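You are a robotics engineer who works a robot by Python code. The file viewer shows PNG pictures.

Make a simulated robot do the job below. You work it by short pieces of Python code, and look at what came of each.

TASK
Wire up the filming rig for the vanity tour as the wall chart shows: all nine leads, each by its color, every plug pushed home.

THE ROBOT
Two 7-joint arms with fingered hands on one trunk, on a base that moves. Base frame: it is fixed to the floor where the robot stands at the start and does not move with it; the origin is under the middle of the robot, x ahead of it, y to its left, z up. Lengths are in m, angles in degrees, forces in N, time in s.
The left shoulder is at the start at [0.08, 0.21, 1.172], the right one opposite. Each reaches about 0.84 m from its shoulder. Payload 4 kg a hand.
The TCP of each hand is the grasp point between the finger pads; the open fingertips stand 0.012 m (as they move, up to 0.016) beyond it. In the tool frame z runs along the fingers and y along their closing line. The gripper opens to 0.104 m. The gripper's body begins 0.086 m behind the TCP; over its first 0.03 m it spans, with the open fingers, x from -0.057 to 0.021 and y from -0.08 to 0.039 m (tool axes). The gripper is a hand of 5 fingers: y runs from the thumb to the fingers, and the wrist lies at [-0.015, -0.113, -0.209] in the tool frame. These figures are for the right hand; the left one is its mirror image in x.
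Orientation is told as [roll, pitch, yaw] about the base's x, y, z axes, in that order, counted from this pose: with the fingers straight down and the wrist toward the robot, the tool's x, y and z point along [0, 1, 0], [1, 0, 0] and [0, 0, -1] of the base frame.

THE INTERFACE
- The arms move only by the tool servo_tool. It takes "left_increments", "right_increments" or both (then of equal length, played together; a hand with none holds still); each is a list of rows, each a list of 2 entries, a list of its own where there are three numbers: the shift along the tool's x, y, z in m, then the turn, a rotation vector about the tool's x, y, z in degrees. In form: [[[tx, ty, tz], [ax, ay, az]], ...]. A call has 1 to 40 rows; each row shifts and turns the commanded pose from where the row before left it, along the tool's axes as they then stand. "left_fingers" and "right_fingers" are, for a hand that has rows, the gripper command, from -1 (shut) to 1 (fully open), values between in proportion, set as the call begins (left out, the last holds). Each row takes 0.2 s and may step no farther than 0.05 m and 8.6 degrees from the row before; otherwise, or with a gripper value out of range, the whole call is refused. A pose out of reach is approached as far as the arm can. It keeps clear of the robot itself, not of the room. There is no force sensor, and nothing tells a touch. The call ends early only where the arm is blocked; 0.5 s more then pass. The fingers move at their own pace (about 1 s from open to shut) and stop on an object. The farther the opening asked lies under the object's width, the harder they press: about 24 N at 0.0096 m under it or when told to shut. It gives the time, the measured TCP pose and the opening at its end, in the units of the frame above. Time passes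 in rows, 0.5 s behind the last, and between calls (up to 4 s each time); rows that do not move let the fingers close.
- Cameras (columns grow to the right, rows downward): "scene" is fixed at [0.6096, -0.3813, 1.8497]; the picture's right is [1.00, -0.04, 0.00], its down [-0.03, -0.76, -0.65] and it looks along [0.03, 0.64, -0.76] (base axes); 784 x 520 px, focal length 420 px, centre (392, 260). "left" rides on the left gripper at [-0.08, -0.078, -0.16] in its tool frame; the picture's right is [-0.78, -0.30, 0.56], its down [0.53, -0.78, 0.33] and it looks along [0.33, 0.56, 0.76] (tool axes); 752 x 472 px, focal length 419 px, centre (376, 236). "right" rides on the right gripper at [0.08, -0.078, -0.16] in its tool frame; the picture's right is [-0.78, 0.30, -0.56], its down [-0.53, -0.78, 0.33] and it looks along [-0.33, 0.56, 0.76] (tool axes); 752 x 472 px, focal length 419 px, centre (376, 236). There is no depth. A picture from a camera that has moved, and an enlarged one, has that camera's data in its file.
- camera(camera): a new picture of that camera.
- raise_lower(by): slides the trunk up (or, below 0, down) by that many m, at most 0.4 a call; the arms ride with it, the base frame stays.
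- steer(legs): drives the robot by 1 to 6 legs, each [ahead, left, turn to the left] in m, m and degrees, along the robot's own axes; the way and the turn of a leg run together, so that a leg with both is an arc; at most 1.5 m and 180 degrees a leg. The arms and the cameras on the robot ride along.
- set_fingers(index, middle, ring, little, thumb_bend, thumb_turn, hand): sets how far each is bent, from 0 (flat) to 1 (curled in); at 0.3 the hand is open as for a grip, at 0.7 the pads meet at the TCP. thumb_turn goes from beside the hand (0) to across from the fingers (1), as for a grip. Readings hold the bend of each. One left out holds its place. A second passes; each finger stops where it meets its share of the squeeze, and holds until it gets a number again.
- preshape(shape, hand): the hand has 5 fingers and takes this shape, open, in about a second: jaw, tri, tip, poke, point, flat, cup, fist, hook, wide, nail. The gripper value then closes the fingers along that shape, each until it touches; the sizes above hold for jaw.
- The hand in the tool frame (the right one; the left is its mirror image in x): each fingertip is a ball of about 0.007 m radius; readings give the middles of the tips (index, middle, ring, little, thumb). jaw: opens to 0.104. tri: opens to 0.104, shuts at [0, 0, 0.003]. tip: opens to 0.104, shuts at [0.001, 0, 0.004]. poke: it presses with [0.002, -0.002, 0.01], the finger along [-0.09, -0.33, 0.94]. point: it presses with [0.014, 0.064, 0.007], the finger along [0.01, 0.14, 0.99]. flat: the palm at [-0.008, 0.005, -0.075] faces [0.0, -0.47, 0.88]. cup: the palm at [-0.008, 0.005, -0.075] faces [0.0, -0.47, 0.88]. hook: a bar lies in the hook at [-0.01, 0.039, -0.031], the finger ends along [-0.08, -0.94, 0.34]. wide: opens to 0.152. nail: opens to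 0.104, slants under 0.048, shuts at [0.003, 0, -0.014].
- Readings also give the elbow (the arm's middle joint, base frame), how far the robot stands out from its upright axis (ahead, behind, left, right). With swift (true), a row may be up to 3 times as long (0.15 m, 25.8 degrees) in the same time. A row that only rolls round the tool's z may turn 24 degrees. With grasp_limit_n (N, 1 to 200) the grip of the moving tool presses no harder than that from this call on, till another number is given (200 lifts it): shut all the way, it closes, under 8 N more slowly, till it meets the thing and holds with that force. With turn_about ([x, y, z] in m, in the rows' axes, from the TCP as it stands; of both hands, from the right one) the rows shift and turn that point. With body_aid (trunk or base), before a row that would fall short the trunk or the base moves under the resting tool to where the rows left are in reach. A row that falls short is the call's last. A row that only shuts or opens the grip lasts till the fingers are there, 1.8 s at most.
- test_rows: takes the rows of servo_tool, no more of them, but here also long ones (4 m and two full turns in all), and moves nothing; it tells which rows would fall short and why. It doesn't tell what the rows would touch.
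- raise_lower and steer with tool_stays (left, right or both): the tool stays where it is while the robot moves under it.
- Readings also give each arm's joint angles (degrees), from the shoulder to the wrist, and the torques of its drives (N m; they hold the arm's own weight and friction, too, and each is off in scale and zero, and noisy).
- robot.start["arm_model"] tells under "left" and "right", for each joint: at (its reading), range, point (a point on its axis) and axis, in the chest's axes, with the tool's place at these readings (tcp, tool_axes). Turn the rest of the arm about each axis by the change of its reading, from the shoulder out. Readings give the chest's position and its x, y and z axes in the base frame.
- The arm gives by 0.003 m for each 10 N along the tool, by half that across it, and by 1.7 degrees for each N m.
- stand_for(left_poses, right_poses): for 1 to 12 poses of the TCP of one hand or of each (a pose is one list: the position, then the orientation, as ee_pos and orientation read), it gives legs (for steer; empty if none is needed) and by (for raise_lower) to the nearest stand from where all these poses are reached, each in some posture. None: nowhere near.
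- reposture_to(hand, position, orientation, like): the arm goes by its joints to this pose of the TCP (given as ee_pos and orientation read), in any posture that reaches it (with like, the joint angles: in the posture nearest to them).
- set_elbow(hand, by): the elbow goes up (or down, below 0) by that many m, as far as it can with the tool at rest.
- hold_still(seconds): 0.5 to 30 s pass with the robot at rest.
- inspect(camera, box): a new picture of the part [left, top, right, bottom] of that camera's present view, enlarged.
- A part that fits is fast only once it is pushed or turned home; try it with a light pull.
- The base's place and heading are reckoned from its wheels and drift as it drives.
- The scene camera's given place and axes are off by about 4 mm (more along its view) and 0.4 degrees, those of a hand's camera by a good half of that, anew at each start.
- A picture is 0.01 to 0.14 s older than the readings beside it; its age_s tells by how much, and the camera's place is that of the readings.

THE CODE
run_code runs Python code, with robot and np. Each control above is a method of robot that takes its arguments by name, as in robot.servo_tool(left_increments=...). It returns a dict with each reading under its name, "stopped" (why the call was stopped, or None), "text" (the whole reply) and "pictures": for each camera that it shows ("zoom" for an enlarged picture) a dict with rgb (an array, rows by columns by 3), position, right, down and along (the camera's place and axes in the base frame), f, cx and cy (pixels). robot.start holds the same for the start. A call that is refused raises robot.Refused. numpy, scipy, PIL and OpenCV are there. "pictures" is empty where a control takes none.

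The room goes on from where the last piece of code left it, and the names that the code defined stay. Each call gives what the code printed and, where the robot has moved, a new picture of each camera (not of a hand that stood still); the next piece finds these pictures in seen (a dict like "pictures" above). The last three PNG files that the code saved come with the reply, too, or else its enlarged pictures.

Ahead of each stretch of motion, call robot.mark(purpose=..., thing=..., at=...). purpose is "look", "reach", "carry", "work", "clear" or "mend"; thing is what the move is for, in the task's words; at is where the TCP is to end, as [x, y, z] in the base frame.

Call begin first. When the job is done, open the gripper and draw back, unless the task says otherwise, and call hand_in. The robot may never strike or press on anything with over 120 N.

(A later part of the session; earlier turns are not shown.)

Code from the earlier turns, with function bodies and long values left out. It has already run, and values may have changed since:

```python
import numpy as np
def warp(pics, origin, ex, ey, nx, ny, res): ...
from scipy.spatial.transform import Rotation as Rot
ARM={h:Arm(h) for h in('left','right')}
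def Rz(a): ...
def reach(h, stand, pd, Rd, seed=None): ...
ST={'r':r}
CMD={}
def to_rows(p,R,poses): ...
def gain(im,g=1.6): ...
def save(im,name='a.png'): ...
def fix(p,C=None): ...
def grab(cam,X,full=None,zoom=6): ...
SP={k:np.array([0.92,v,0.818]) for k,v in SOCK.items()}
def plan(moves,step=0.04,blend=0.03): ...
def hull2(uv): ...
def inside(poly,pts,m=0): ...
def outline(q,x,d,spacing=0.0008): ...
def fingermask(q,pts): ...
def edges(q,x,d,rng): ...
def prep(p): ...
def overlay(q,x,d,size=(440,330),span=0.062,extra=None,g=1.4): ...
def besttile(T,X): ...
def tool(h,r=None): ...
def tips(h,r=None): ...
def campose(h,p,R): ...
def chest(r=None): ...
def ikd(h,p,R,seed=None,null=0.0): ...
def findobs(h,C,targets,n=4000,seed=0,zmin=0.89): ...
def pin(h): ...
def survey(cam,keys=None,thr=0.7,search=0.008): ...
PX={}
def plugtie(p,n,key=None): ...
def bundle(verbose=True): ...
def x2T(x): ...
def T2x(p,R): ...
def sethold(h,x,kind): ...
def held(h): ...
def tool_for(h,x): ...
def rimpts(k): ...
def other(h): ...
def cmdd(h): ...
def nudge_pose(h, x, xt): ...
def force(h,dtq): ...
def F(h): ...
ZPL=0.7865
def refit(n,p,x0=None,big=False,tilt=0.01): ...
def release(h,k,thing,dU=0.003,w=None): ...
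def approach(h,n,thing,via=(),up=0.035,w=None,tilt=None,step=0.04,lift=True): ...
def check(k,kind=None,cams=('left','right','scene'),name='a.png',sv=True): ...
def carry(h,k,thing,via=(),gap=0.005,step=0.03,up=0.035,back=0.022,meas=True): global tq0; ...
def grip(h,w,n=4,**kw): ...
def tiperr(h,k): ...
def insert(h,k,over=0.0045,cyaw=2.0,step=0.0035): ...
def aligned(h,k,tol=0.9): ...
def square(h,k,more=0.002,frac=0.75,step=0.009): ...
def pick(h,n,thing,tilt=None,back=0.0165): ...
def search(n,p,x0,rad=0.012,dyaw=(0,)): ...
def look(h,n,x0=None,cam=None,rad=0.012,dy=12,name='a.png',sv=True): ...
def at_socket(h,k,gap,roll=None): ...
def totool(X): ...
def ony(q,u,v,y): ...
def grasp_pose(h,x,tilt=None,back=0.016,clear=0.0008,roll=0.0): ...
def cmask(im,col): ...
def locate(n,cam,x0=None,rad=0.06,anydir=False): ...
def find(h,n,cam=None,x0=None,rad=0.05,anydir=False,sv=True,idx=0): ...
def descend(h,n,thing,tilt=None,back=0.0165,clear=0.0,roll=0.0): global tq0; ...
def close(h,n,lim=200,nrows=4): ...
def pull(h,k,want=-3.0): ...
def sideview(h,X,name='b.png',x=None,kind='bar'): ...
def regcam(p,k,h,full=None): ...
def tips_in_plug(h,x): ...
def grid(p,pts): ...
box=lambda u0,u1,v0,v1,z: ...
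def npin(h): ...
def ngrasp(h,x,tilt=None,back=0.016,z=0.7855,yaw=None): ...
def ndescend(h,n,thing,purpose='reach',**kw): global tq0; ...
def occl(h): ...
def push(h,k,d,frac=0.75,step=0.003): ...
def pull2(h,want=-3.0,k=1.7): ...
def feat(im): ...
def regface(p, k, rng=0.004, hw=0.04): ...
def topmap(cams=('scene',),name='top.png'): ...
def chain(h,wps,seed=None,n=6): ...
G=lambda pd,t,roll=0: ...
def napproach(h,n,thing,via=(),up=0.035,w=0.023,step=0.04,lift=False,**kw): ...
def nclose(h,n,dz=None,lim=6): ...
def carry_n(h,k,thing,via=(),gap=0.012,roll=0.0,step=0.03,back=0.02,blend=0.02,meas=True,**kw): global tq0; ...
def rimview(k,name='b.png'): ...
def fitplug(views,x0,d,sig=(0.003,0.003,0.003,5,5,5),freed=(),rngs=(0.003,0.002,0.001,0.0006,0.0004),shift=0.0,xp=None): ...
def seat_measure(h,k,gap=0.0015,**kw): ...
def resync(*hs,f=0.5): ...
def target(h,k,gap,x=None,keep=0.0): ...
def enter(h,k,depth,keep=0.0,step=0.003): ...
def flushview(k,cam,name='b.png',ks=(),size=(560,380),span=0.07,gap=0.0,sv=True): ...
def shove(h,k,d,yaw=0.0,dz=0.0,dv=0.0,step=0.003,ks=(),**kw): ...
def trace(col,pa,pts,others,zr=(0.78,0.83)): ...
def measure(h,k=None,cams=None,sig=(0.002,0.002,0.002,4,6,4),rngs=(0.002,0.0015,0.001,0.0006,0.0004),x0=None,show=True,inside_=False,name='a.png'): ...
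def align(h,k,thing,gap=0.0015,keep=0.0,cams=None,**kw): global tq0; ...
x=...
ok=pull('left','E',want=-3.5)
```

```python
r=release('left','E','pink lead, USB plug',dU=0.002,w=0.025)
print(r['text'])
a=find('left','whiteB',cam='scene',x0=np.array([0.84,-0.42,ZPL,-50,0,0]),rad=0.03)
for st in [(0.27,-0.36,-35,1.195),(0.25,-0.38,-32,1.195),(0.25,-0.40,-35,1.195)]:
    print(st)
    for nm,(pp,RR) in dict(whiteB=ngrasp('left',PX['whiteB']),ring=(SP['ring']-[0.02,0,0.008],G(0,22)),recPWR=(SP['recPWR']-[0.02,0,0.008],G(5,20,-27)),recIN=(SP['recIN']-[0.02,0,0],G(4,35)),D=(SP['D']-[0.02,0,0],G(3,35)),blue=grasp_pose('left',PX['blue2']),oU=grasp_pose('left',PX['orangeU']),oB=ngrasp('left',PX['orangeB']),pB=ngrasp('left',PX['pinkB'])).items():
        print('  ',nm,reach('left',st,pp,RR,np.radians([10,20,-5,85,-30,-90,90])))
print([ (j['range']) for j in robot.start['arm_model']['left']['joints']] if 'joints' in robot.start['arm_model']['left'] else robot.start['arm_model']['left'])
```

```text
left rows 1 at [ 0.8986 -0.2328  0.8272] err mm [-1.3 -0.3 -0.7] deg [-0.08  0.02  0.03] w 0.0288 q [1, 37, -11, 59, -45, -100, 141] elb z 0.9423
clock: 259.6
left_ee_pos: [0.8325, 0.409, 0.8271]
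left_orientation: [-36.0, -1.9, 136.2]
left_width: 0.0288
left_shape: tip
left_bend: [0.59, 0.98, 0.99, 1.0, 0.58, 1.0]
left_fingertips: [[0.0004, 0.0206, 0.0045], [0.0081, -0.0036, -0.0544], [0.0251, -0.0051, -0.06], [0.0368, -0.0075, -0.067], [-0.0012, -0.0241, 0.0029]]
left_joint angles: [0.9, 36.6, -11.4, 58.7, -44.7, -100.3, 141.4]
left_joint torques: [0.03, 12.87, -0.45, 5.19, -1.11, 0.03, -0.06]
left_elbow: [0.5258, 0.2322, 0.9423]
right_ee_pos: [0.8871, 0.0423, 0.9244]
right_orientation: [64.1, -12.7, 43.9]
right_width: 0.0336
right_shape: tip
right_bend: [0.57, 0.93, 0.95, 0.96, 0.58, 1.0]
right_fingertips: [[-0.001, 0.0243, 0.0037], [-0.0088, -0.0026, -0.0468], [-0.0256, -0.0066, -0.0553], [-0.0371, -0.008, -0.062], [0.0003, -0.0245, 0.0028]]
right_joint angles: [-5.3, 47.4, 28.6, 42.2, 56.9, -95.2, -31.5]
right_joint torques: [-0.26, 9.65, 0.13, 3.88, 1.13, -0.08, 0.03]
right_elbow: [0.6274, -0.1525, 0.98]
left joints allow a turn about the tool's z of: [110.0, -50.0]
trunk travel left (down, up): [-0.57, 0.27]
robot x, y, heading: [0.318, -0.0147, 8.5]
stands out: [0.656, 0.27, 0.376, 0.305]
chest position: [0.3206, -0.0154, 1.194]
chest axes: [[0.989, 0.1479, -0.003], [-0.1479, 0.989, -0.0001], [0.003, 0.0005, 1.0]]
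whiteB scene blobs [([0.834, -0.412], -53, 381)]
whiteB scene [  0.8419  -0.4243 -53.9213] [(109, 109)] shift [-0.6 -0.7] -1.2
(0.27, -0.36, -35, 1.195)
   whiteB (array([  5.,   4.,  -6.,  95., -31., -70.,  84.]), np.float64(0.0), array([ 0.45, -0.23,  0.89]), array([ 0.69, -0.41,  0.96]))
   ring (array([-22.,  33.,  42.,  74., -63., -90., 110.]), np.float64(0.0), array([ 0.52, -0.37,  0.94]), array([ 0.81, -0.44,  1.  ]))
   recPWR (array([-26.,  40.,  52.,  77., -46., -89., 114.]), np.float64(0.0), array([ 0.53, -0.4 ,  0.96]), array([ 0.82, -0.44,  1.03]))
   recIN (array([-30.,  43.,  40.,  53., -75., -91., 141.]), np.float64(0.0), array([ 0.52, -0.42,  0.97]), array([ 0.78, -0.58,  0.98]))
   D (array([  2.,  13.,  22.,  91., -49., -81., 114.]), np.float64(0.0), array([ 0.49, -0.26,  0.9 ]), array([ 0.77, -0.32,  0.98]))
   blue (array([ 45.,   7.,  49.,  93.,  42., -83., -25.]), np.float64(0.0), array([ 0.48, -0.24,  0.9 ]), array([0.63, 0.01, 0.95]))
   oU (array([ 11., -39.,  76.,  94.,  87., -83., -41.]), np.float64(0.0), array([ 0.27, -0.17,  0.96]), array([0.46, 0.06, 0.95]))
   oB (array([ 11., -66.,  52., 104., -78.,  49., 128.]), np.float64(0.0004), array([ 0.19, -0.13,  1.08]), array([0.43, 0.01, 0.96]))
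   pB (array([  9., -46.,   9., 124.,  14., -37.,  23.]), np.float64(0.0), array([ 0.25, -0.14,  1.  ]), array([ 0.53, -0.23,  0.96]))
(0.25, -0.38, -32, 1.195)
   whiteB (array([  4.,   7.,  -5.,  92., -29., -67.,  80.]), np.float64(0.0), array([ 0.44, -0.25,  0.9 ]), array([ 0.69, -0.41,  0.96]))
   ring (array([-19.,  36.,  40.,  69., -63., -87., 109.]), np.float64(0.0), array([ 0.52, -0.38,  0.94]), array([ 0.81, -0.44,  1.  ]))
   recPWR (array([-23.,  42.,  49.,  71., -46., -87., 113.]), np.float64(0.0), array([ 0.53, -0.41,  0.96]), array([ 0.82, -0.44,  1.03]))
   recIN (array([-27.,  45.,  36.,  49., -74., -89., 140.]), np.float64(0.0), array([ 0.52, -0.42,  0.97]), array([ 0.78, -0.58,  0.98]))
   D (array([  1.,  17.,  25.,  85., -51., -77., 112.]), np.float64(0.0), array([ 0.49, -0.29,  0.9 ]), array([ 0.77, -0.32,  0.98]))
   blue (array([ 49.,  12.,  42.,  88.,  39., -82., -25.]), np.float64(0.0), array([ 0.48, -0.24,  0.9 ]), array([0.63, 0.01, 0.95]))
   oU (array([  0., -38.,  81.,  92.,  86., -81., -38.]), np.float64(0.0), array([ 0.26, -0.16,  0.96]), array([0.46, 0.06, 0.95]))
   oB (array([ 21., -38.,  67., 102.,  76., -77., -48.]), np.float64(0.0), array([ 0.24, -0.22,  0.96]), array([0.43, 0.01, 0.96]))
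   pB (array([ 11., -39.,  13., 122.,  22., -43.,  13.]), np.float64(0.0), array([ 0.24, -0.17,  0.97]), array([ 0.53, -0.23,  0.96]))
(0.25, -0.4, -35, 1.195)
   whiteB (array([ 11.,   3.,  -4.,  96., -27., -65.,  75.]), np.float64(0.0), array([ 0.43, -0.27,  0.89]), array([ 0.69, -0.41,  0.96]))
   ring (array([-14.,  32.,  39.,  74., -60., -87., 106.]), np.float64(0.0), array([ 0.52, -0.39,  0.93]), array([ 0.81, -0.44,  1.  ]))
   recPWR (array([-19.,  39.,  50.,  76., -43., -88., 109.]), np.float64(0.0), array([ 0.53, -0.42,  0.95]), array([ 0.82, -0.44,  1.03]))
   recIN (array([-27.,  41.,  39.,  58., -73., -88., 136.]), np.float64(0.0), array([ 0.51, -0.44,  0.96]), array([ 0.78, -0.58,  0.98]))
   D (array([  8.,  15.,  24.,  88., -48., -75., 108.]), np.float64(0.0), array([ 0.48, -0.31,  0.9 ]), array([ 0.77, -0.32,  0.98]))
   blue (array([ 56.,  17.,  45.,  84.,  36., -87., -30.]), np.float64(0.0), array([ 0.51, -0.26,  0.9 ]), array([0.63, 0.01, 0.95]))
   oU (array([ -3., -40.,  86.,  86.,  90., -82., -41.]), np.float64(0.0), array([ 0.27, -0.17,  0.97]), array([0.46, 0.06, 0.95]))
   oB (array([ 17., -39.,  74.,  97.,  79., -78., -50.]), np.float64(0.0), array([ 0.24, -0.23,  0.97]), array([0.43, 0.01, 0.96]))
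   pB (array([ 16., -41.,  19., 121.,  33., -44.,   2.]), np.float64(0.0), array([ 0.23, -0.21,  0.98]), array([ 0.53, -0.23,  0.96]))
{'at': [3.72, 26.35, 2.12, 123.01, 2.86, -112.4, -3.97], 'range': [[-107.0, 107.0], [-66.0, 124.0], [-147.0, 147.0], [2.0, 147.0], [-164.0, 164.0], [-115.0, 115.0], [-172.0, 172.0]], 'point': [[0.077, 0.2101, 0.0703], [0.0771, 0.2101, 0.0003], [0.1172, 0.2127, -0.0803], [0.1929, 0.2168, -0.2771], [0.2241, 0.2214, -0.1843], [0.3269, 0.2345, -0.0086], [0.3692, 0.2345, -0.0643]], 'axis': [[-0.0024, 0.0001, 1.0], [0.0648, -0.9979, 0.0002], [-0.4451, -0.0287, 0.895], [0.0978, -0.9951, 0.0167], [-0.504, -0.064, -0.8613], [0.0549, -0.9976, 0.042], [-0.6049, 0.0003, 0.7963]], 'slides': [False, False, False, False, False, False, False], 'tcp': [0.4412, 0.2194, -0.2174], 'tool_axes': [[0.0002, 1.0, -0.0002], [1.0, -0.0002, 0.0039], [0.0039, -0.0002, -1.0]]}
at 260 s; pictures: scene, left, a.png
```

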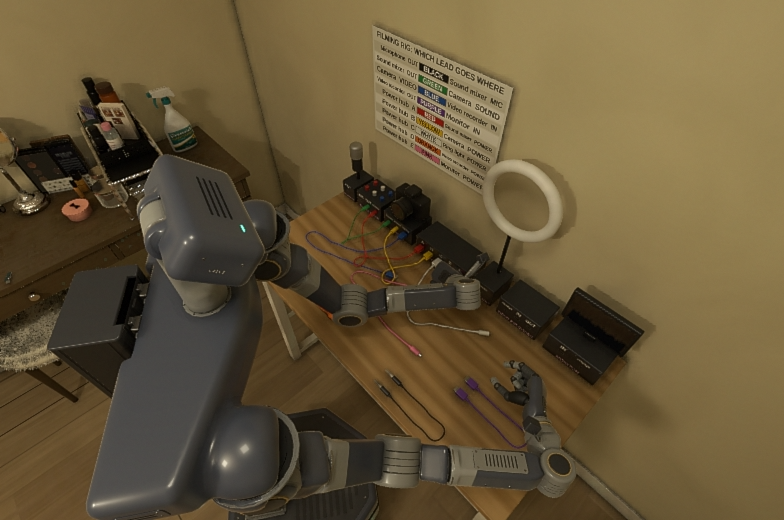

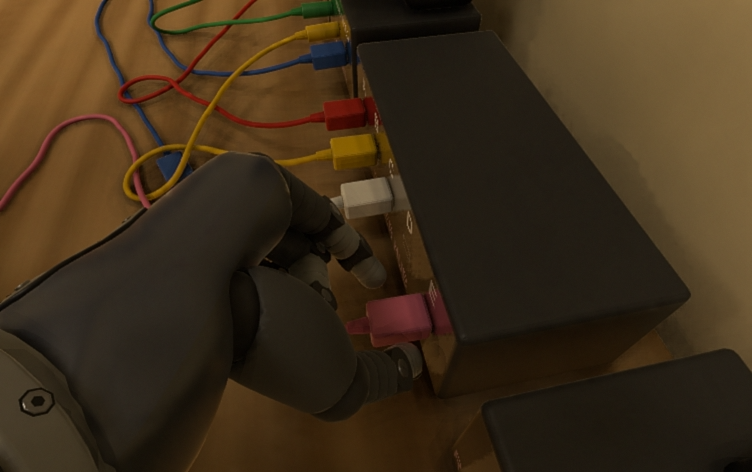

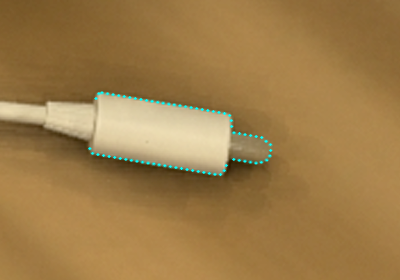

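```python
g=grab('right',np.array([0.775,-0.07,0.787]),None,5);b=gain(g['rgb'],1.2)
g2=grab('scene',np.array([0.775,-0.07,0.785]),None,6)
im=warp([fix(g2)],np.array([0.845,0.02,0.786]),np.array([0,-1.,0]),np.array([-1.,0,0]),600,472,0.0003)
save(np.hstack([b,gain(im,1.2)]),'a.png')
a=look('left','blue2',cam='scene',rad=0.012,name='b.png')
```

```text
blue2 scene [  0.7865  -0.085  -66.7492] [(123, 107)] shift [-1.8 -1.3] 0.5
at 260 s; pictures: a.png, b.png
```

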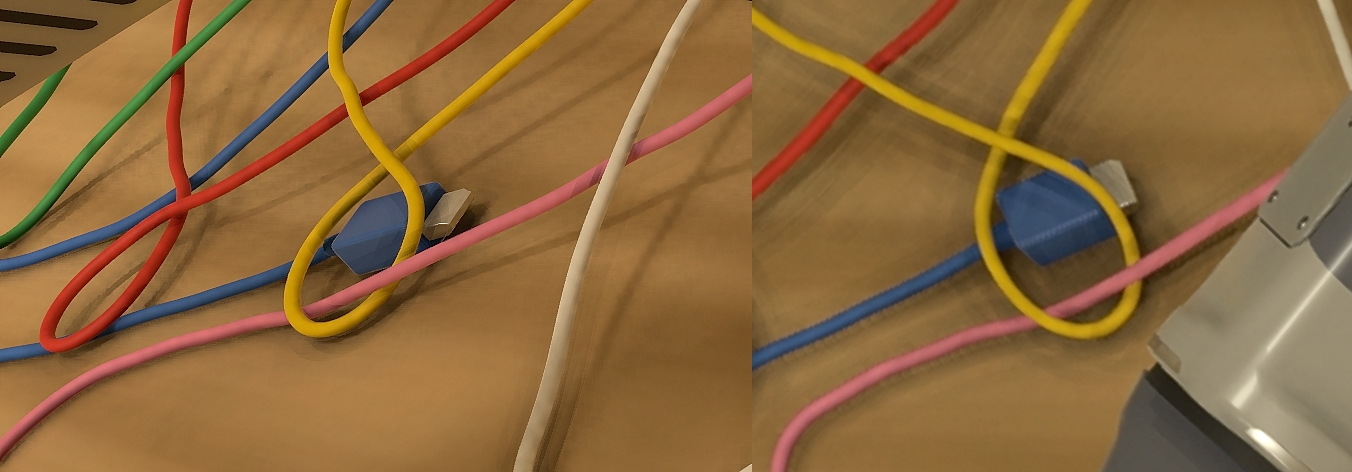

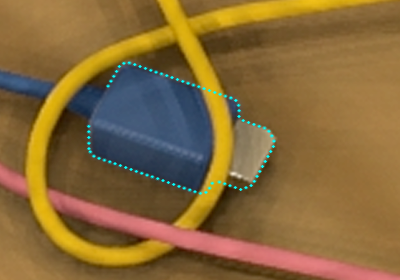

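```python
p,R=tool('left');pg,Rg=grasp_pose('left',PX['orangeU'])
via=[(np.array([0.75,-0.18,0.92]),G(-45,35))]
wp=[(p+[-0.012,0,0.028],R),(p+[-0.04,0,0.06],R)]+via+[(pg+[0,0,0.07],Rg),(pg+[0,0,0.035],Rg)]
s=chain('left',wp+[(pg,Rg)])
t=robot.test_rows(left_increments=to_rows(*CMD['left'],plan({'left':wp+[(pg,Rg)]},0.04,0.025)['left']));print(t['text'])
```

```text
[ 0.887 -0.233  0.855] [   1.   36.  -12.   65.  -45. -105.  138.] 0.0001 elb [ 0.55 -0.16  0.94] wr [ 0.76 -0.36  1.01]
[ 0.859 -0.233  0.887] [  -0.   34.  -13.   74.  -47. -112.  133.] 0.0001 elb [ 0.54 -0.16  0.93] wr [ 0.73 -0.36  1.04]
[ 0.75 -0.18  0.92] [ 17.  -6. -11. 130. -26. -81.  77.] 0.0001 elb [ 0.36 -0.06  0.9 ] wr [ 0.58 -0.17  1.08]
[ 0.588 -0.064  0.861] [ 10. -56.  47. 128.  80. -53. -12.] 0.0002 elb [0.17 0.   1.04] wr [0.46 0.06 1.02]
[ 0.588 -0.064  0.826] [ 10. -54.  42. 122.  79. -50. -18.] 0.0001 elb [0.17 0.   1.03] wr [0.46 0.06 0.99]
[ 0.588 -0.064  0.791] [ 11. -52.  39. 116.  80. -47. -23.] 0.0001 elb [ 0.18 -0.    1.02] wr [0.46 0.06 0.95]
every row is in reach
left fingertips at the last pose, as now bent (base frame): [[0.503, 0.346, 0.787], [0.458, 0.357, 0.831], [0.444, 0.368, 0.826], [0.433, 0.376, 0.824], [0.473, 0.314, 0.789]]
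at 260 s; pictures: scene
```

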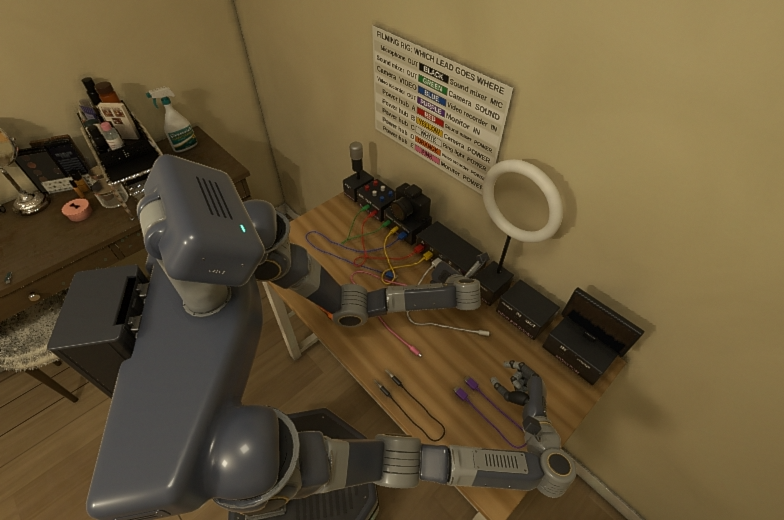

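```python
via=[(np.array([0.76,-0.14,0.885]),G(-55,35)),(np.array([0.66,-0.07,0.865]),G(-82,35))]
r=approach('left','orangeU','orange lead, USB plug',via=via,w=0.031)
im=look('left','orangeU',rad=0.012)
```

```text
left rows 19 at [ 0.5891 -0.0644  0.8247] err mm [ 1.  -0.6 -1.2] deg [ 0.02 -0.2   0.16] w 0.0298 q [56, -31, 29, 122, 63, -86, -31] elb z 0.9487
orangeU left [  0.5884  -0.0825 -85.4772] [(80, 79)] shift [-0.2  0.7] -0.3
at 264 s; pictures: scene, left, a.png
```

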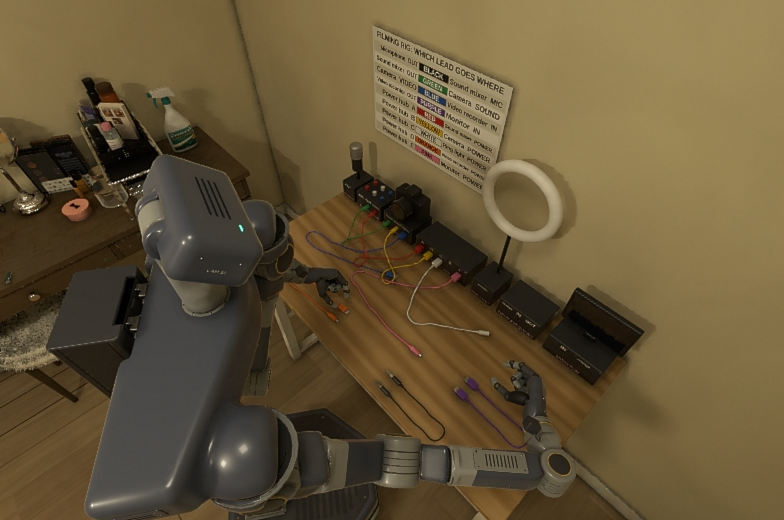

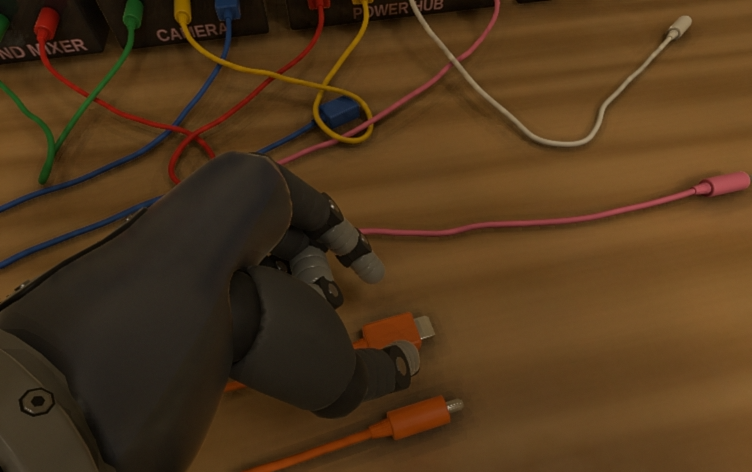

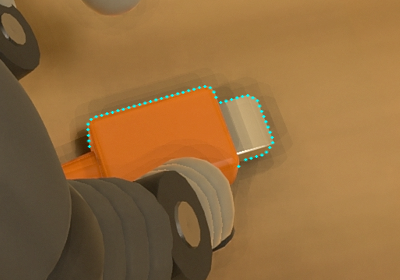

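```python
r=descend('left','orangeU','orange lead, USB plug')
x=close('left','orangeU');print(tips_in_plug('left',x))
p,R=tool('left');pt,Rt=tool_for('left',at_socket('left','D',0.005))
via=[(np.array([0.66,-0.085,0.86]),G(-80,35)),(np.array([0.75,-0.15,0.875]),G(-50,35)),(np.array([0.83,-0.195,0.86]),G(-8,35))]
s=chain('left',[(p+[0,0,0.035],R)]+via+[(pt-[0.016,0,-0.002],Rt),(pt,Rt)])
```

```text
left rows 5 at [ 0.5872 -0.0623  0.7938] err mm [-0.7  0.3  3.7] deg [-0.1  -0.01 -0.29] w 0.0298 q [58, -30, 26, 116, 62, -83, -37] elb z 0.949
tips [[0.6102, -0.0623, 0.7905], [0.5634, -0.0665, 0.7915]] F [ 1.1 -1.1 -3.1]
left width 0.0149 tips [[0.6025, -0.0639, 0.7894], [0.5735, -0.066, 0.7909]] None

plug [  0.5881  -0.0822   0.7874 -86.0978   0.2593  -0.1183] [(92, 81)] vs guess [-0.3  0.3  0.9 -0.6  0.3 -0.1]
[[-17.2  15.6   2.2]
 [-17.1 -13.5   3.6]]
[ 0.588 -0.062  0.828] [ 58. -29.  29. 122.  62. -88. -31.] 0.0001 elb [ 0.27 -0.16  0.94] wr [0.46 0.06 0.99]
[ 0.66  -0.085  0.86 ] [ 54. -22.  16. 127.  49. -81. -11.] 0.0 elb [ 0.29 -0.14  0.92] wr [0.53 0.03 1.02]
[ 0.75  -0.15   0.875] [ 54. -18. -28. 127. -13. -61.  55.] 0.0001 elb [ 0.3  -0.11  0.92] wr [ 0.58 -0.12  1.04]
[ 0.83  -0.195  0.86 ] [  36.   24.  -53.   93.  -32. -107.  131.] 0.0001 elb [ 0.52 -0.06  0.92] wr [ 0.68 -0.29  1.02]
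[ 0.87  -0.195  0.828] [  29.   32.  -48.   76.  -27. -105.  142.] 0.0 elb [ 0.56 -0.08  0.93] wr [ 0.74 -0.31  0.99]
[ 0.886 -0.195  0.826] [  28.   34.  -47.   72.  -25. -103.  142.] 0.0 elb [ 0.57 -0.08  0.94] wr [ 0.75 -0.31  0.99]
at 268 s; pictures: scene, left, g.png
```

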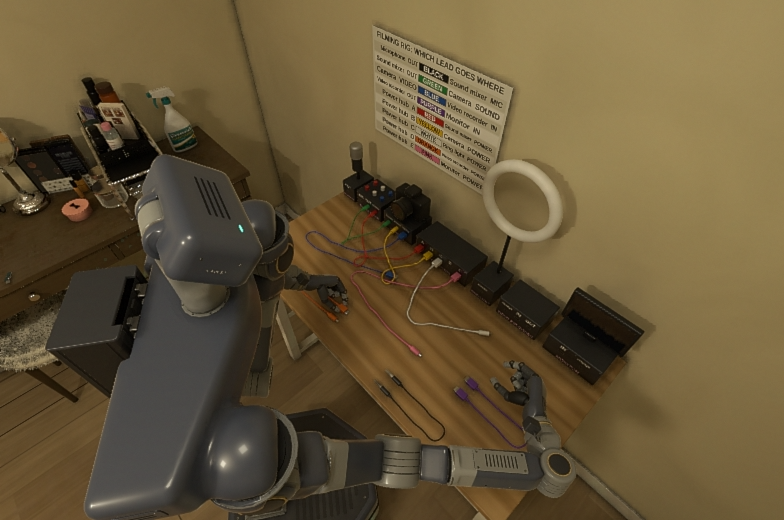

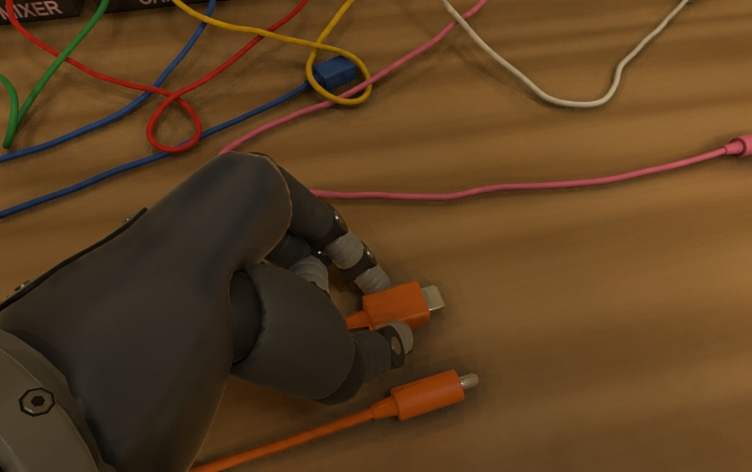

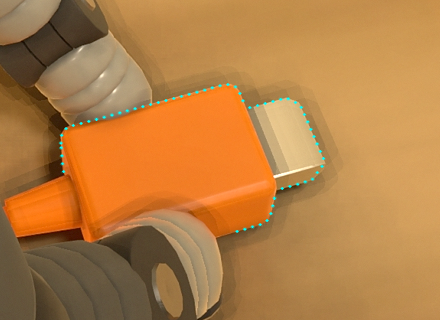

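```python
x=carry('left','D','orange lead, USB plug to power hub D',via=via,up=0.035,back=0.016,step=0.035)
print(tips_in_plug('left',x))
```

```text
left rows 19 at [ 0.8871 -0.1946  0.8231] err mm [ 0.9  0.4 -2.8] deg [ 0.18  0.34 -0.1 ] w 0.0158 q [30, 35, -51, 72, -23, -104, 144] elb z 0.9433
 left reg [-0.2  1.5] mm (rim 0.93) right reg [-1.   1.5] mm (rim 0.85)
plug [ 0.9069 -0.1944  0.8183 -0.1661  1.3502 -1.4568] [(91, 64), (58, 33)] vs guess [-0.1  1.3  0.9 -0.1  1.7 -1.6]
  tip - socket mm [-4.15  1.6  -1.78] body gap 13.15
[[-17.1  14.3   2.2]
 [-18.  -13.9   3.5]]
at 272 s; pictures: scene, left, a.png
```

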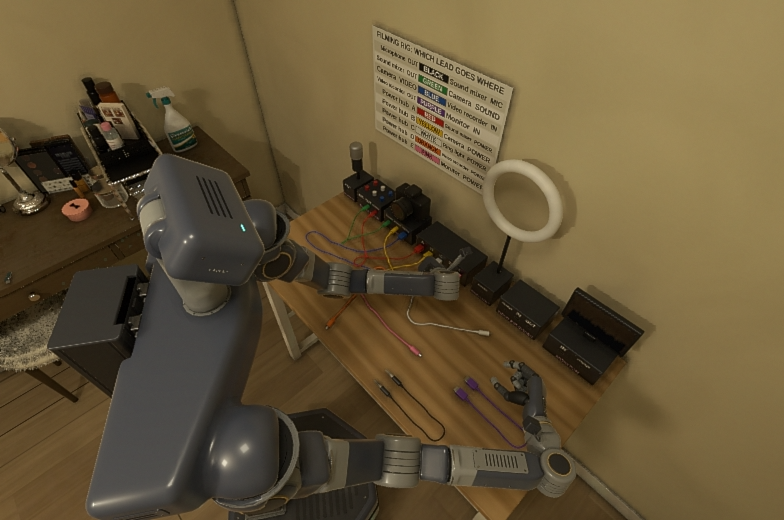

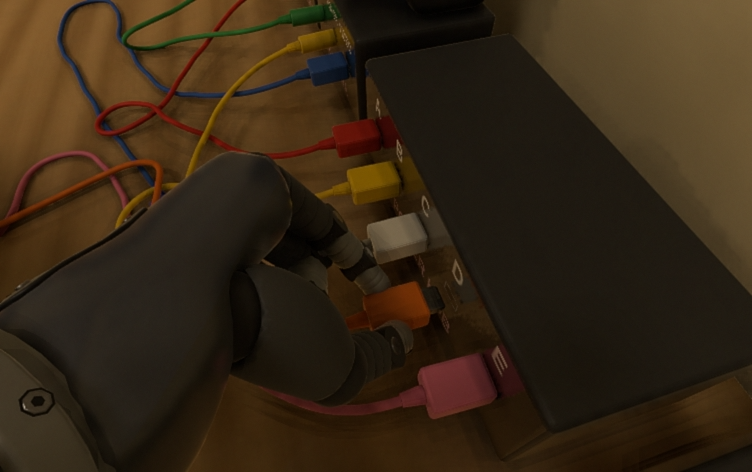

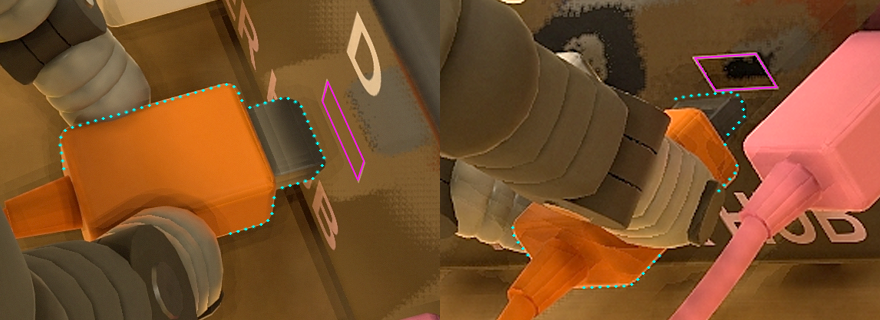

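```python
x=align('left','D','orange lead, USB plug into power hub D')
if aligned('left','D',1.1):
    x=insert('left','D',over=0.0062,cyaw=4)
```

```text
left rows 2 at [ 0.8895 -0.1977  0.8265] err mm [ 0.5 -0.9 -1.8] deg [0.01 0.3  0.15] w 0.016 q [28, 37, -50, 70, -22, -106, 143] elb z 0.948
 left reg [-0.4  0.7] mm (face 0.65) right reg [-0.6  1.8] mm (face 0.60)
plug [ 0.909  -0.1962  0.8209  0.6388 -1.1625 -0.7922] [(94, 81), (50, 48)] vs guess [-0.5 -0.1  0.6  0.6 -1.2 -0.8]
  tip - socket mm [-2.05  0.01  0.42] body gap 11.05
[[-17.0, 13.3, 2.3], [-18.1, -14.9, 3.3]]
left rows 13 at [ 0.8996 -0.1973  0.8263] err mm [-6.6  0.6 -1. ] deg [0.28 0.49 0.47] w 0.0141 q [25, 40, -50, 63, -20, -106, 147] elb z 0.9585
F [16.2 -1.8 -2.7]
 left reg [0.9 1.2] mm (face 0.47) right reg [-0.2  0.3] mm (face 0.56)
plug [ 0.916  -0.196   0.8208 -4.0598  0.8029  1.7922] [(63, 57), (34, 33)] vs guess [-2.5  0.1  0.6 -4.1  0.8  1.8]
  tip - socket mm [ 4.96 -0.53  0.69] body gap 4.02
[[-16.0, 12.6, 3.0], [-14.9, -13.8, 3.1]]
at 276 s; pictures: scene, left, a.png, b.png
```

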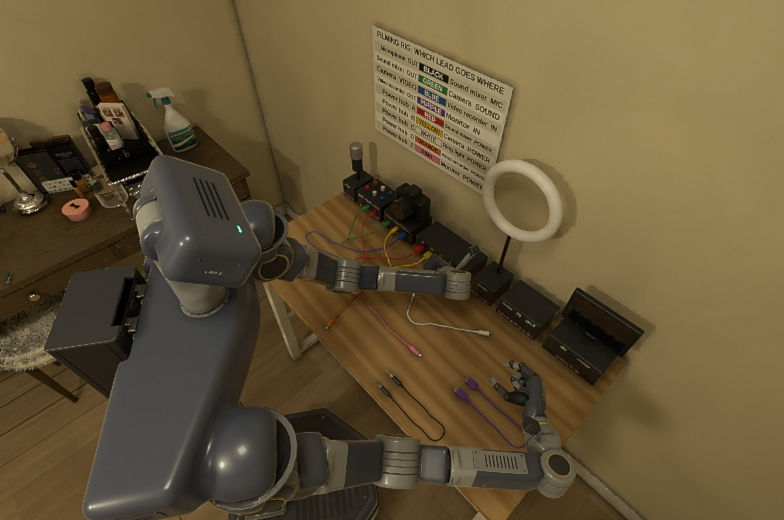

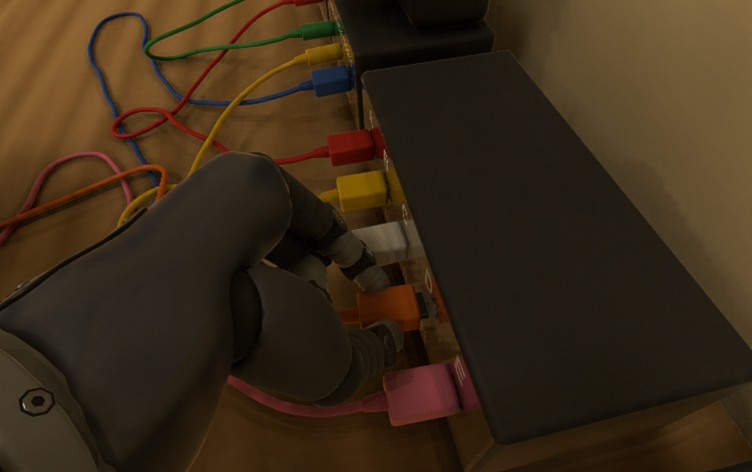

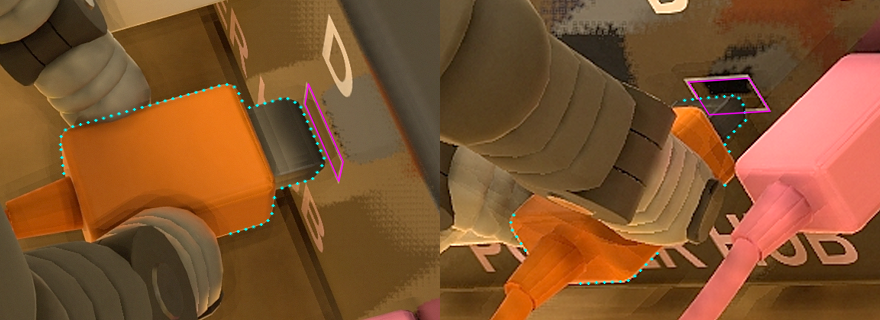

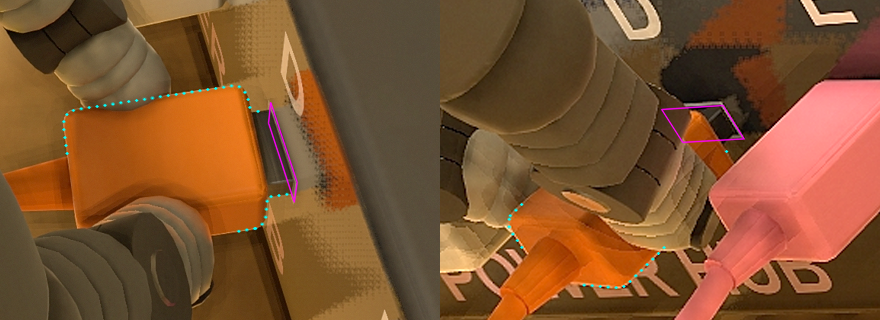

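```python
x=square('left','D',more=0.0015)
```

```text
left rows 5 at [ 0.9035 -0.1983  0.8249] err mm [-4.4  0.4 -2. ] deg [ 0.28  0.73 -0.04] w 0.0142 q [23, 42, -48, 60, -18, -107, 149] elb z 0.9642
F [13.6 -0.3 -3.8]
 left reg [-0.3  0.2] mm (face 0.49) right reg [-0.   0.5] mm (face 0.45)
plug [ 0.92   -0.1963  0.8208  1.0005 -0.8446  0.8327] [(49, 41), (36, 36)] vs guess [ 1.5 -0.3  0.6  1.  -0.8  0.8]
  tip - socket mm [ 8.96 -0.11  0.43] body gap 0.04
[[-15.7, 13.3, 1.2], [-14.8, -13.7, 1.7]]
at 278 s; pictures: scene, left, b.png
```

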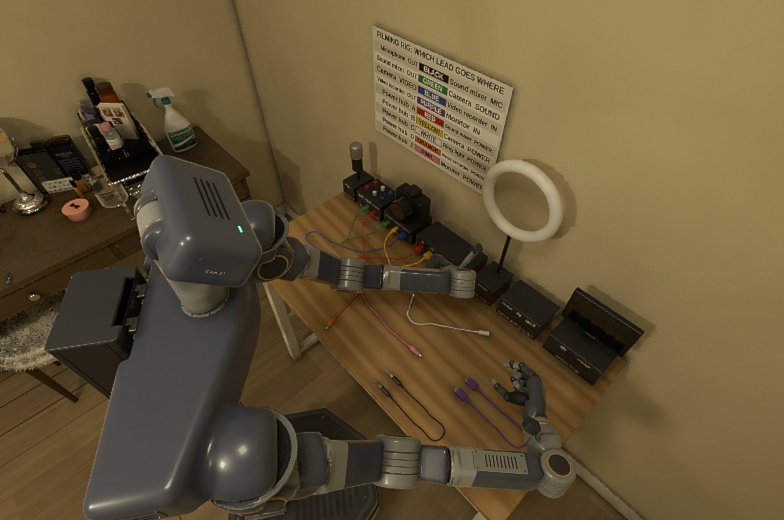

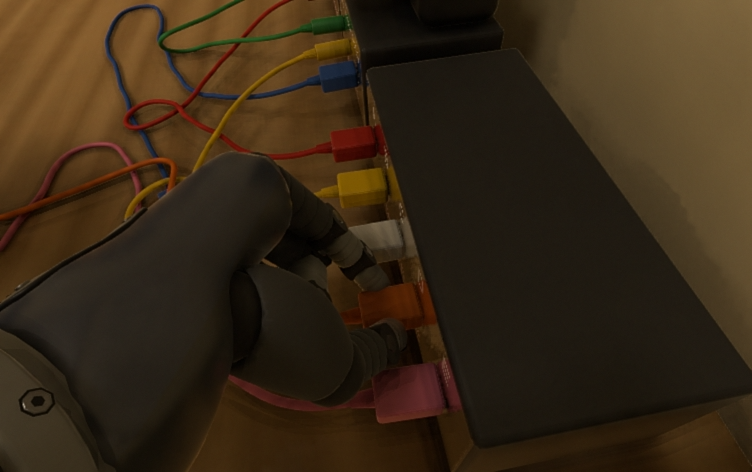

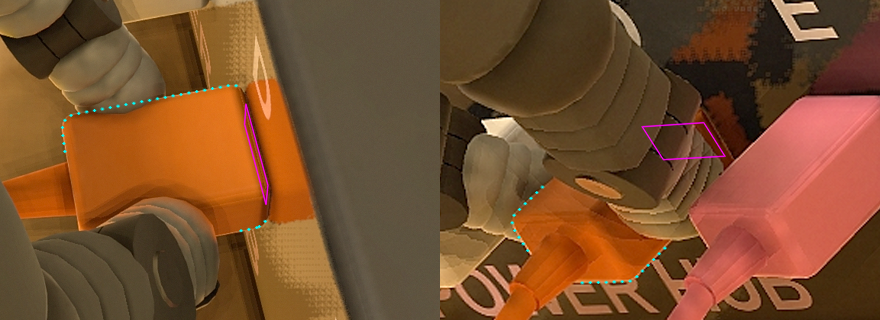

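```python
ok=pull('left','D',want=-3.0);print(ok)
if ok: r=release('left','D','orange lead, USB plug',dU=0.002,w=0.023)
a=find('left','orangeB',cam='scene',x0=np.array([0.50,-0.075,ZPL,-165,0,0]),rad=0.06,anydir=True)
topmap()
```

```text
left rows 5 at [ 0.9002 -0.1983  0.8251] err mm [ 2.2 -0.7 -1.7] deg [0.39 0.34 0.07] w 0.014 q [26, 40, -50, 65, -20, -106, 147] elb z 0.9541
pull F [-0.5  2.5 -0.6]
 left reg [-0.2  0. ] mm (face 0.51) right reg [-0.8  0.4] mm (face 0.57)
plug [ 0.9197 -0.1963  0.8207  3.1802 -0.3819 -2.5194] [(51, 44), (35, 35)] vs guess [ 1.2 -0.2  0.5  3.2 -0.4 -2.5]
  tip - socket mm [8.67 0.26 0.42] body gap 0.32
[[-17.5, 12.8, 1.8], [-15.7, -13.6, 2.8]]
True
left rows 1 at [ 0.9014 -0.1975  0.8242] err mm [ 1.4  0.1 -2.6] deg [0.29 0.34 0.57] w 0.0241 q [26, 40, -50, 64, -20, -106, 147] elb z 0.9562
orangeB scene blobs [([0.532, -0.084], -169, 406)]
orangeB scene [   0.5156   -0.0879 -167.03  ] [(104, 97)] shift [-2.5 -0.8] 2.0
at 281 s; pictures: scene, left, b.png, a.png, top.png
```

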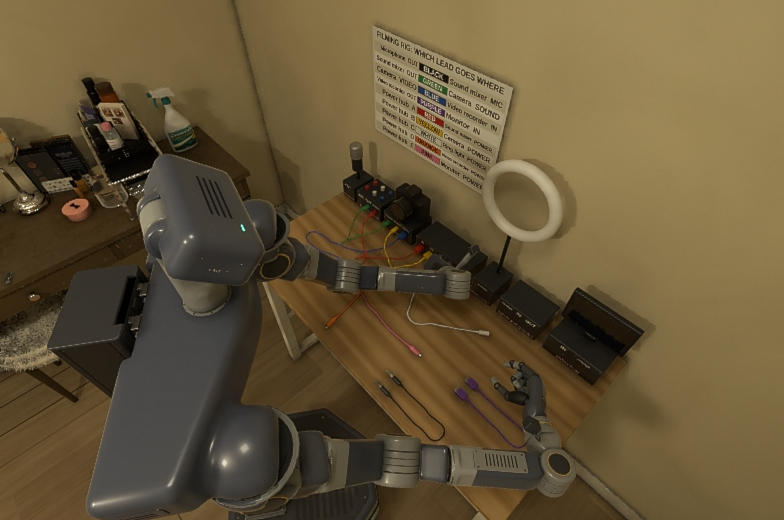

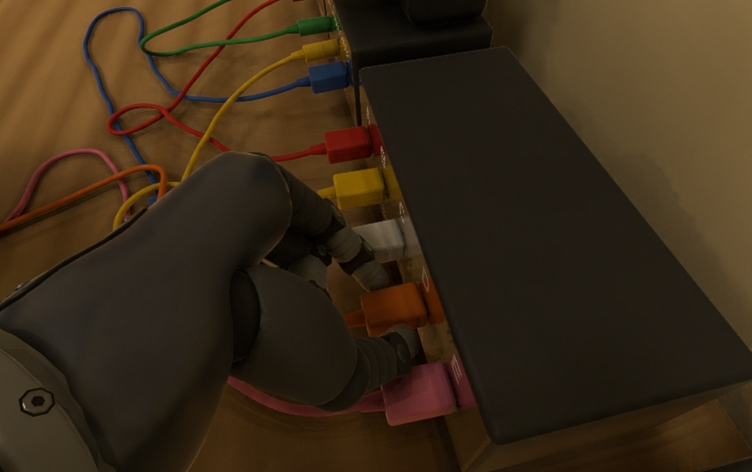

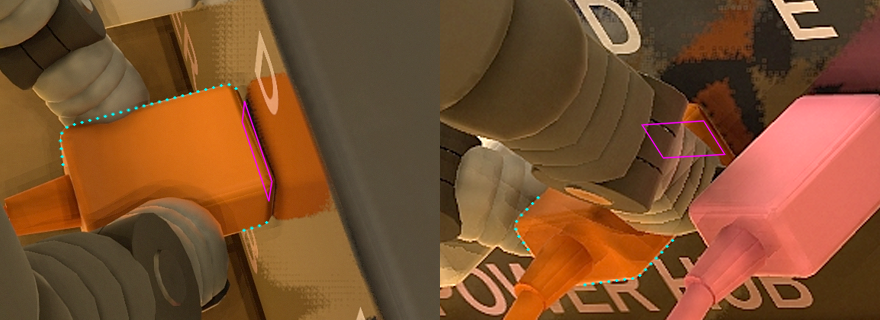

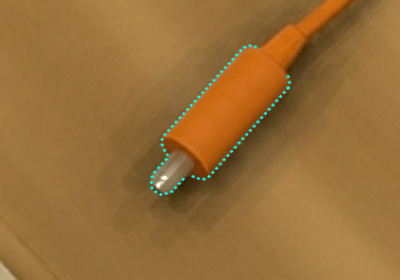

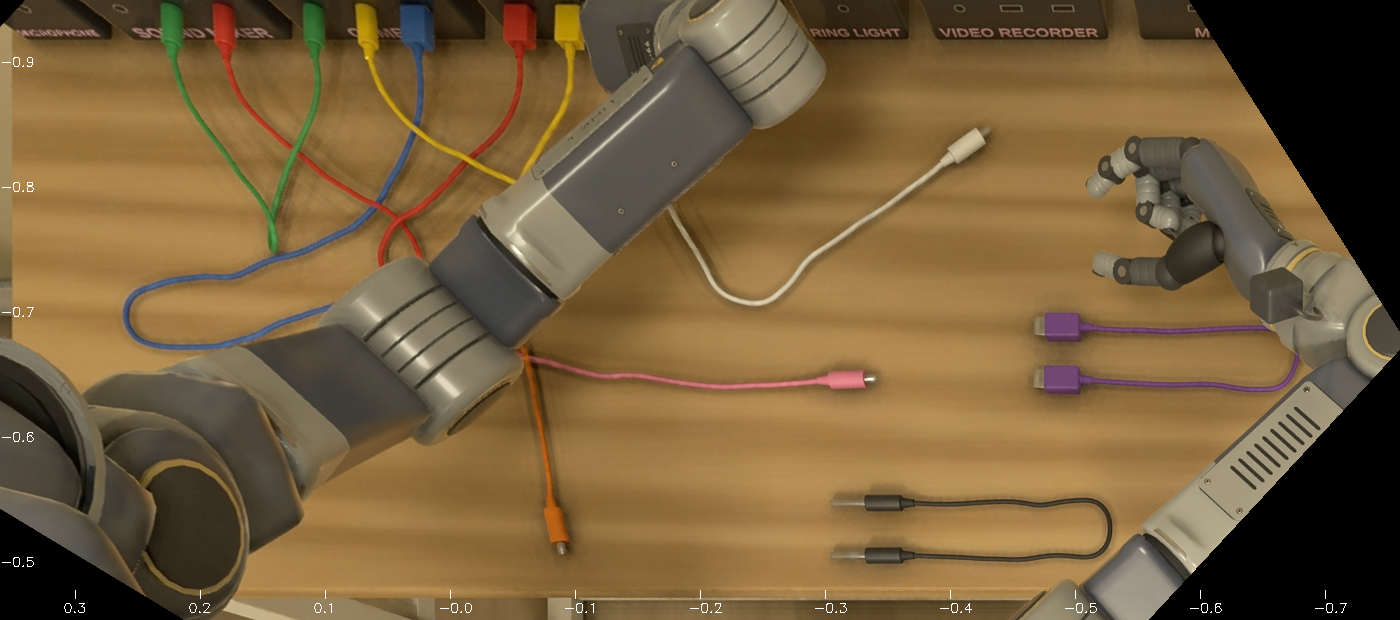

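```python
def chain_at(h,st,wps,q,n=8,verbose=True):
    Rc=Rz(st[2]);pc=np.array([st[0],st[1],st[3]]);a=ARM[h];q=np.radians(q);p,R=wps[0]
    q,e=a.ik(Rc.T@(np.array(p)-pc),Rc.T@R,q,null=0.3);lo=np.degrees(q).copy();hi=lo.copy()
    for p1,R1 in wps:
        p1=np.array(p1,float);em=0
        for t in np.linspace(0,1,n+1)[1:]:
            q,e=a.ik(Rc.T@(p+(p1-p)*t-pc),Rc.T@(Rot.from_rotvec(t*Rot.from_matrix(R1@R.T).as_rotvec()).as_matrix()@R),q,null=0.05);em=max(em,e)
        Ps=a.fk(q)[2]
        if verbose:print(p1.round(3),np.degrees(q).round(0),round(em,4),'elb',(Rc@Ps[3]+pc).round(2),'wr',(Rc@Ps[5]+pc).round(2),round(float(np.linalg.norm(Ps[5]-Ps[1])),2))
        p,R=p1,R1
    return np.degrees(q)
oB=ngrasp('left',PX['orangeB']);wB_=ngrasp('left',PX['whiteB']);pB=ngrasp('left',PX['pinkB'])
for st in [(0.26,-0.37,-35,1.195),(0.25,-0.42,-35,1.195)]:
    print(st)
    chain_at('left',st,[(np.array([0.82,-0.35,0.9]),G(-20,30)),wB_,(SP['ring']-[0.02,0,0.008],G(2,22)),(np.array([0.80,-0.26,0.9]),G(-50,25)),(np.array([0.68,-0.12,0.88]),G(-115,22)),(oB[0]+[0,0,0.05],oB[1]),oB,(np.array([0.62,-0.14,0.85]),G(-135,22)),(np.array([0.72,-0.3,0.86]),G(-80,22)),(SP['recPWR']-[0.02,0,0.008],G(2,22)),(np.array([0.76,-0.37,0.88]),G(-50,25)),pB],[20,30,-30,85,-25,-100,120])
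```

```text
(0.26, -0.37, -35, 1.195)
[ 0.82 -0.35  0.9 ] [-29.  13.  30. 110. -50. -97.  96.] 0.0 elb [ 0.46 -0.29  0.9 ] wr [ 0.67 -0.42  1.07] 0.31
[ 0.835 -0.414  0.771] [-30.   5.  33.  95. -31. -67.  79.] 0.0 elb [ 0.44 -0.25  0.89] wr [ 0.69 -0.41  0.96] 0.38
[ 0.9   -0.326  0.812] [-27.  40.  58.  72. -73. -83. 108.] 0.0 elb [ 0.52 -0.41  0.96] wr [ 0.81 -0.44  1.  ] 0.46
[ 0.8  -0.26  0.9 ] [-38.  -6.  67. 127.  -8. -83.  55.] 0.0 elb [ 0.42 -0.21  0.9 ] wr [ 0.65 -0.25  1.08] 0.23
[ 0.68 -0.12  0.88] [-30. -47.  93. 105.  87. -85. -31.] 0.0 elb [ 0.33 -0.05  0.99] wr [0.62 0.01 1.07] 0.33
[ 0.528 -0.086  0.821] [ -26.  -57.   78.   96.   92. -105.  -85.] 0.0 elb [ 0.3  -0.03  1.03] wr [0.59 0.05 1.01] 0.37
[ 0.528 -0.086  0.771] [ -26.  -53.   74.   89.   87. -100.  -90.] 0.0 elb [ 0.31 -0.04  1.02] wr [0.59 0.05 0.96] 0.4
[ 0.62 -0.14  0.85] [-25. -48.  84. 105.  90. -92. -50.] 0.0 elb [ 0.31 -0.06  0.99] wr [0.61 0.01 1.04] 0.33
[ 0.72 -0.3   0.86] [  2. -24.  29. 132.  16. -68.  28.] 0.0 elb [ 0.32 -0.17  0.93] wr [ 0.59 -0.23  1.05] 0.21
[ 0.9   -0.416  0.812] [-18.  41.  29.  57. -61. -96. 124.] 0.0 elb [ 0.55 -0.39  0.96] wr [ 0.81 -0.53  1.  ] 0.51
[ 0.76 -0.37  0.88] [-44.  -7.  39. 125. -28. -89.  82.] 0.0 elb [ 0.42 -0.19  0.9 ] wr [ 0.61 -0.36  1.06] 0.24
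[ 0.647 -0.318  0.771] [-12. -48.  19. 123.   7. -35.  44.] 0.0 elb [ 0.28 -0.07  1.01] wr [ 0.53 -0.23  0.96] 0.25
(0.25, -0.42, -35, 1.195)
[ 0.82 -0.35  0.9 ] [ -3.   9.  11. 114. -42. -95.  92.] 0.0 elb [ 0.45 -0.31  0.9 ] wr [ 0.67 -0.42  1.07] 0.29
[ 0.835 -0.414  0.771] [ -5.   1.  16.  97. -25. -64.  71.] 0.0 elb [ 0.42 -0.29  0.89] wr [ 0.69 -0.41  0.96] 0.37
[ 0.9   -0.326  0.812] [-15.  32.  44.  75. -62. -85. 105.] 0.0 elb [ 0.52 -0.42  0.93] wr [ 0.81 -0.44  1.  ] 0.45
[ 0.8  -0.26  0.9 ] [-15.   1.  60. 124.  -1. -81.  38.] 0.0 elb [ 0.42 -0.3   0.9 ] wr [ 0.65 -0.25  1.08] 0.24
[ 0.68 -0.12  0.88] [ 107.   24.  -18.   95.   56. -115.  -46.] 0.0261 elb [ 0.46 -0.19  0.91] wr [0.62 0.01 1.07] 0.38
[ 0.528 -0.086  0.821] [ 107.   26.  -23.   87.   40. -115. -107.] 0.2288 elb [ 0.46 -0.18  0.92] wr [0.65 0.02 1.04] 0.41
[ 0.528 -0.086  0.771] [ 107.   21.  -14.   79.   22. -115. -122.] 0.2222 elb [ 0.46 -0.2   0.91] wr [0.61 0.04 0.98] 0.44
[ 0.62 -0.14  0.85] [ 107.   20.  -20.   95.   54. -115.  -66.] 0.1643 elb [ 0.45 -0.21  0.91] wr [ 0.63 -0.01  1.04] 0.38
[ 0.72 -0.3   0.86] [ 38. -16.  16. 128.  26. -77.   3.] 0.0764 elb [ 0.34 -0.3   0.91] wr [ 0.59 -0.23  1.05] 0.23
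[ 0.9   -0.416  0.812] [ -3.  35.  10.  64. -48. -99. 122.] 0.0 elb [ 0.55 -0.39  0.94] wr [ 0.81 -0.53  1.  ] 0.49
[ 0.76 -0.37  0.88] [-20. -10.  29. 127. -21. -83.  72.] 0.0 elb [ 0.39 -0.24  0.9 ] wr [ 0.61 -0.36  1.06] 0.23
[ 0.647 -0.318  0.771] [ -2. -48.  28. 121.  35. -37.  14.] 0.0 elb [ 0.24 -0.16  1.01] wr [ 0.53 -0.23  0.96] 0.26
at 281 s; pictures: none, as the robot has not moved
```

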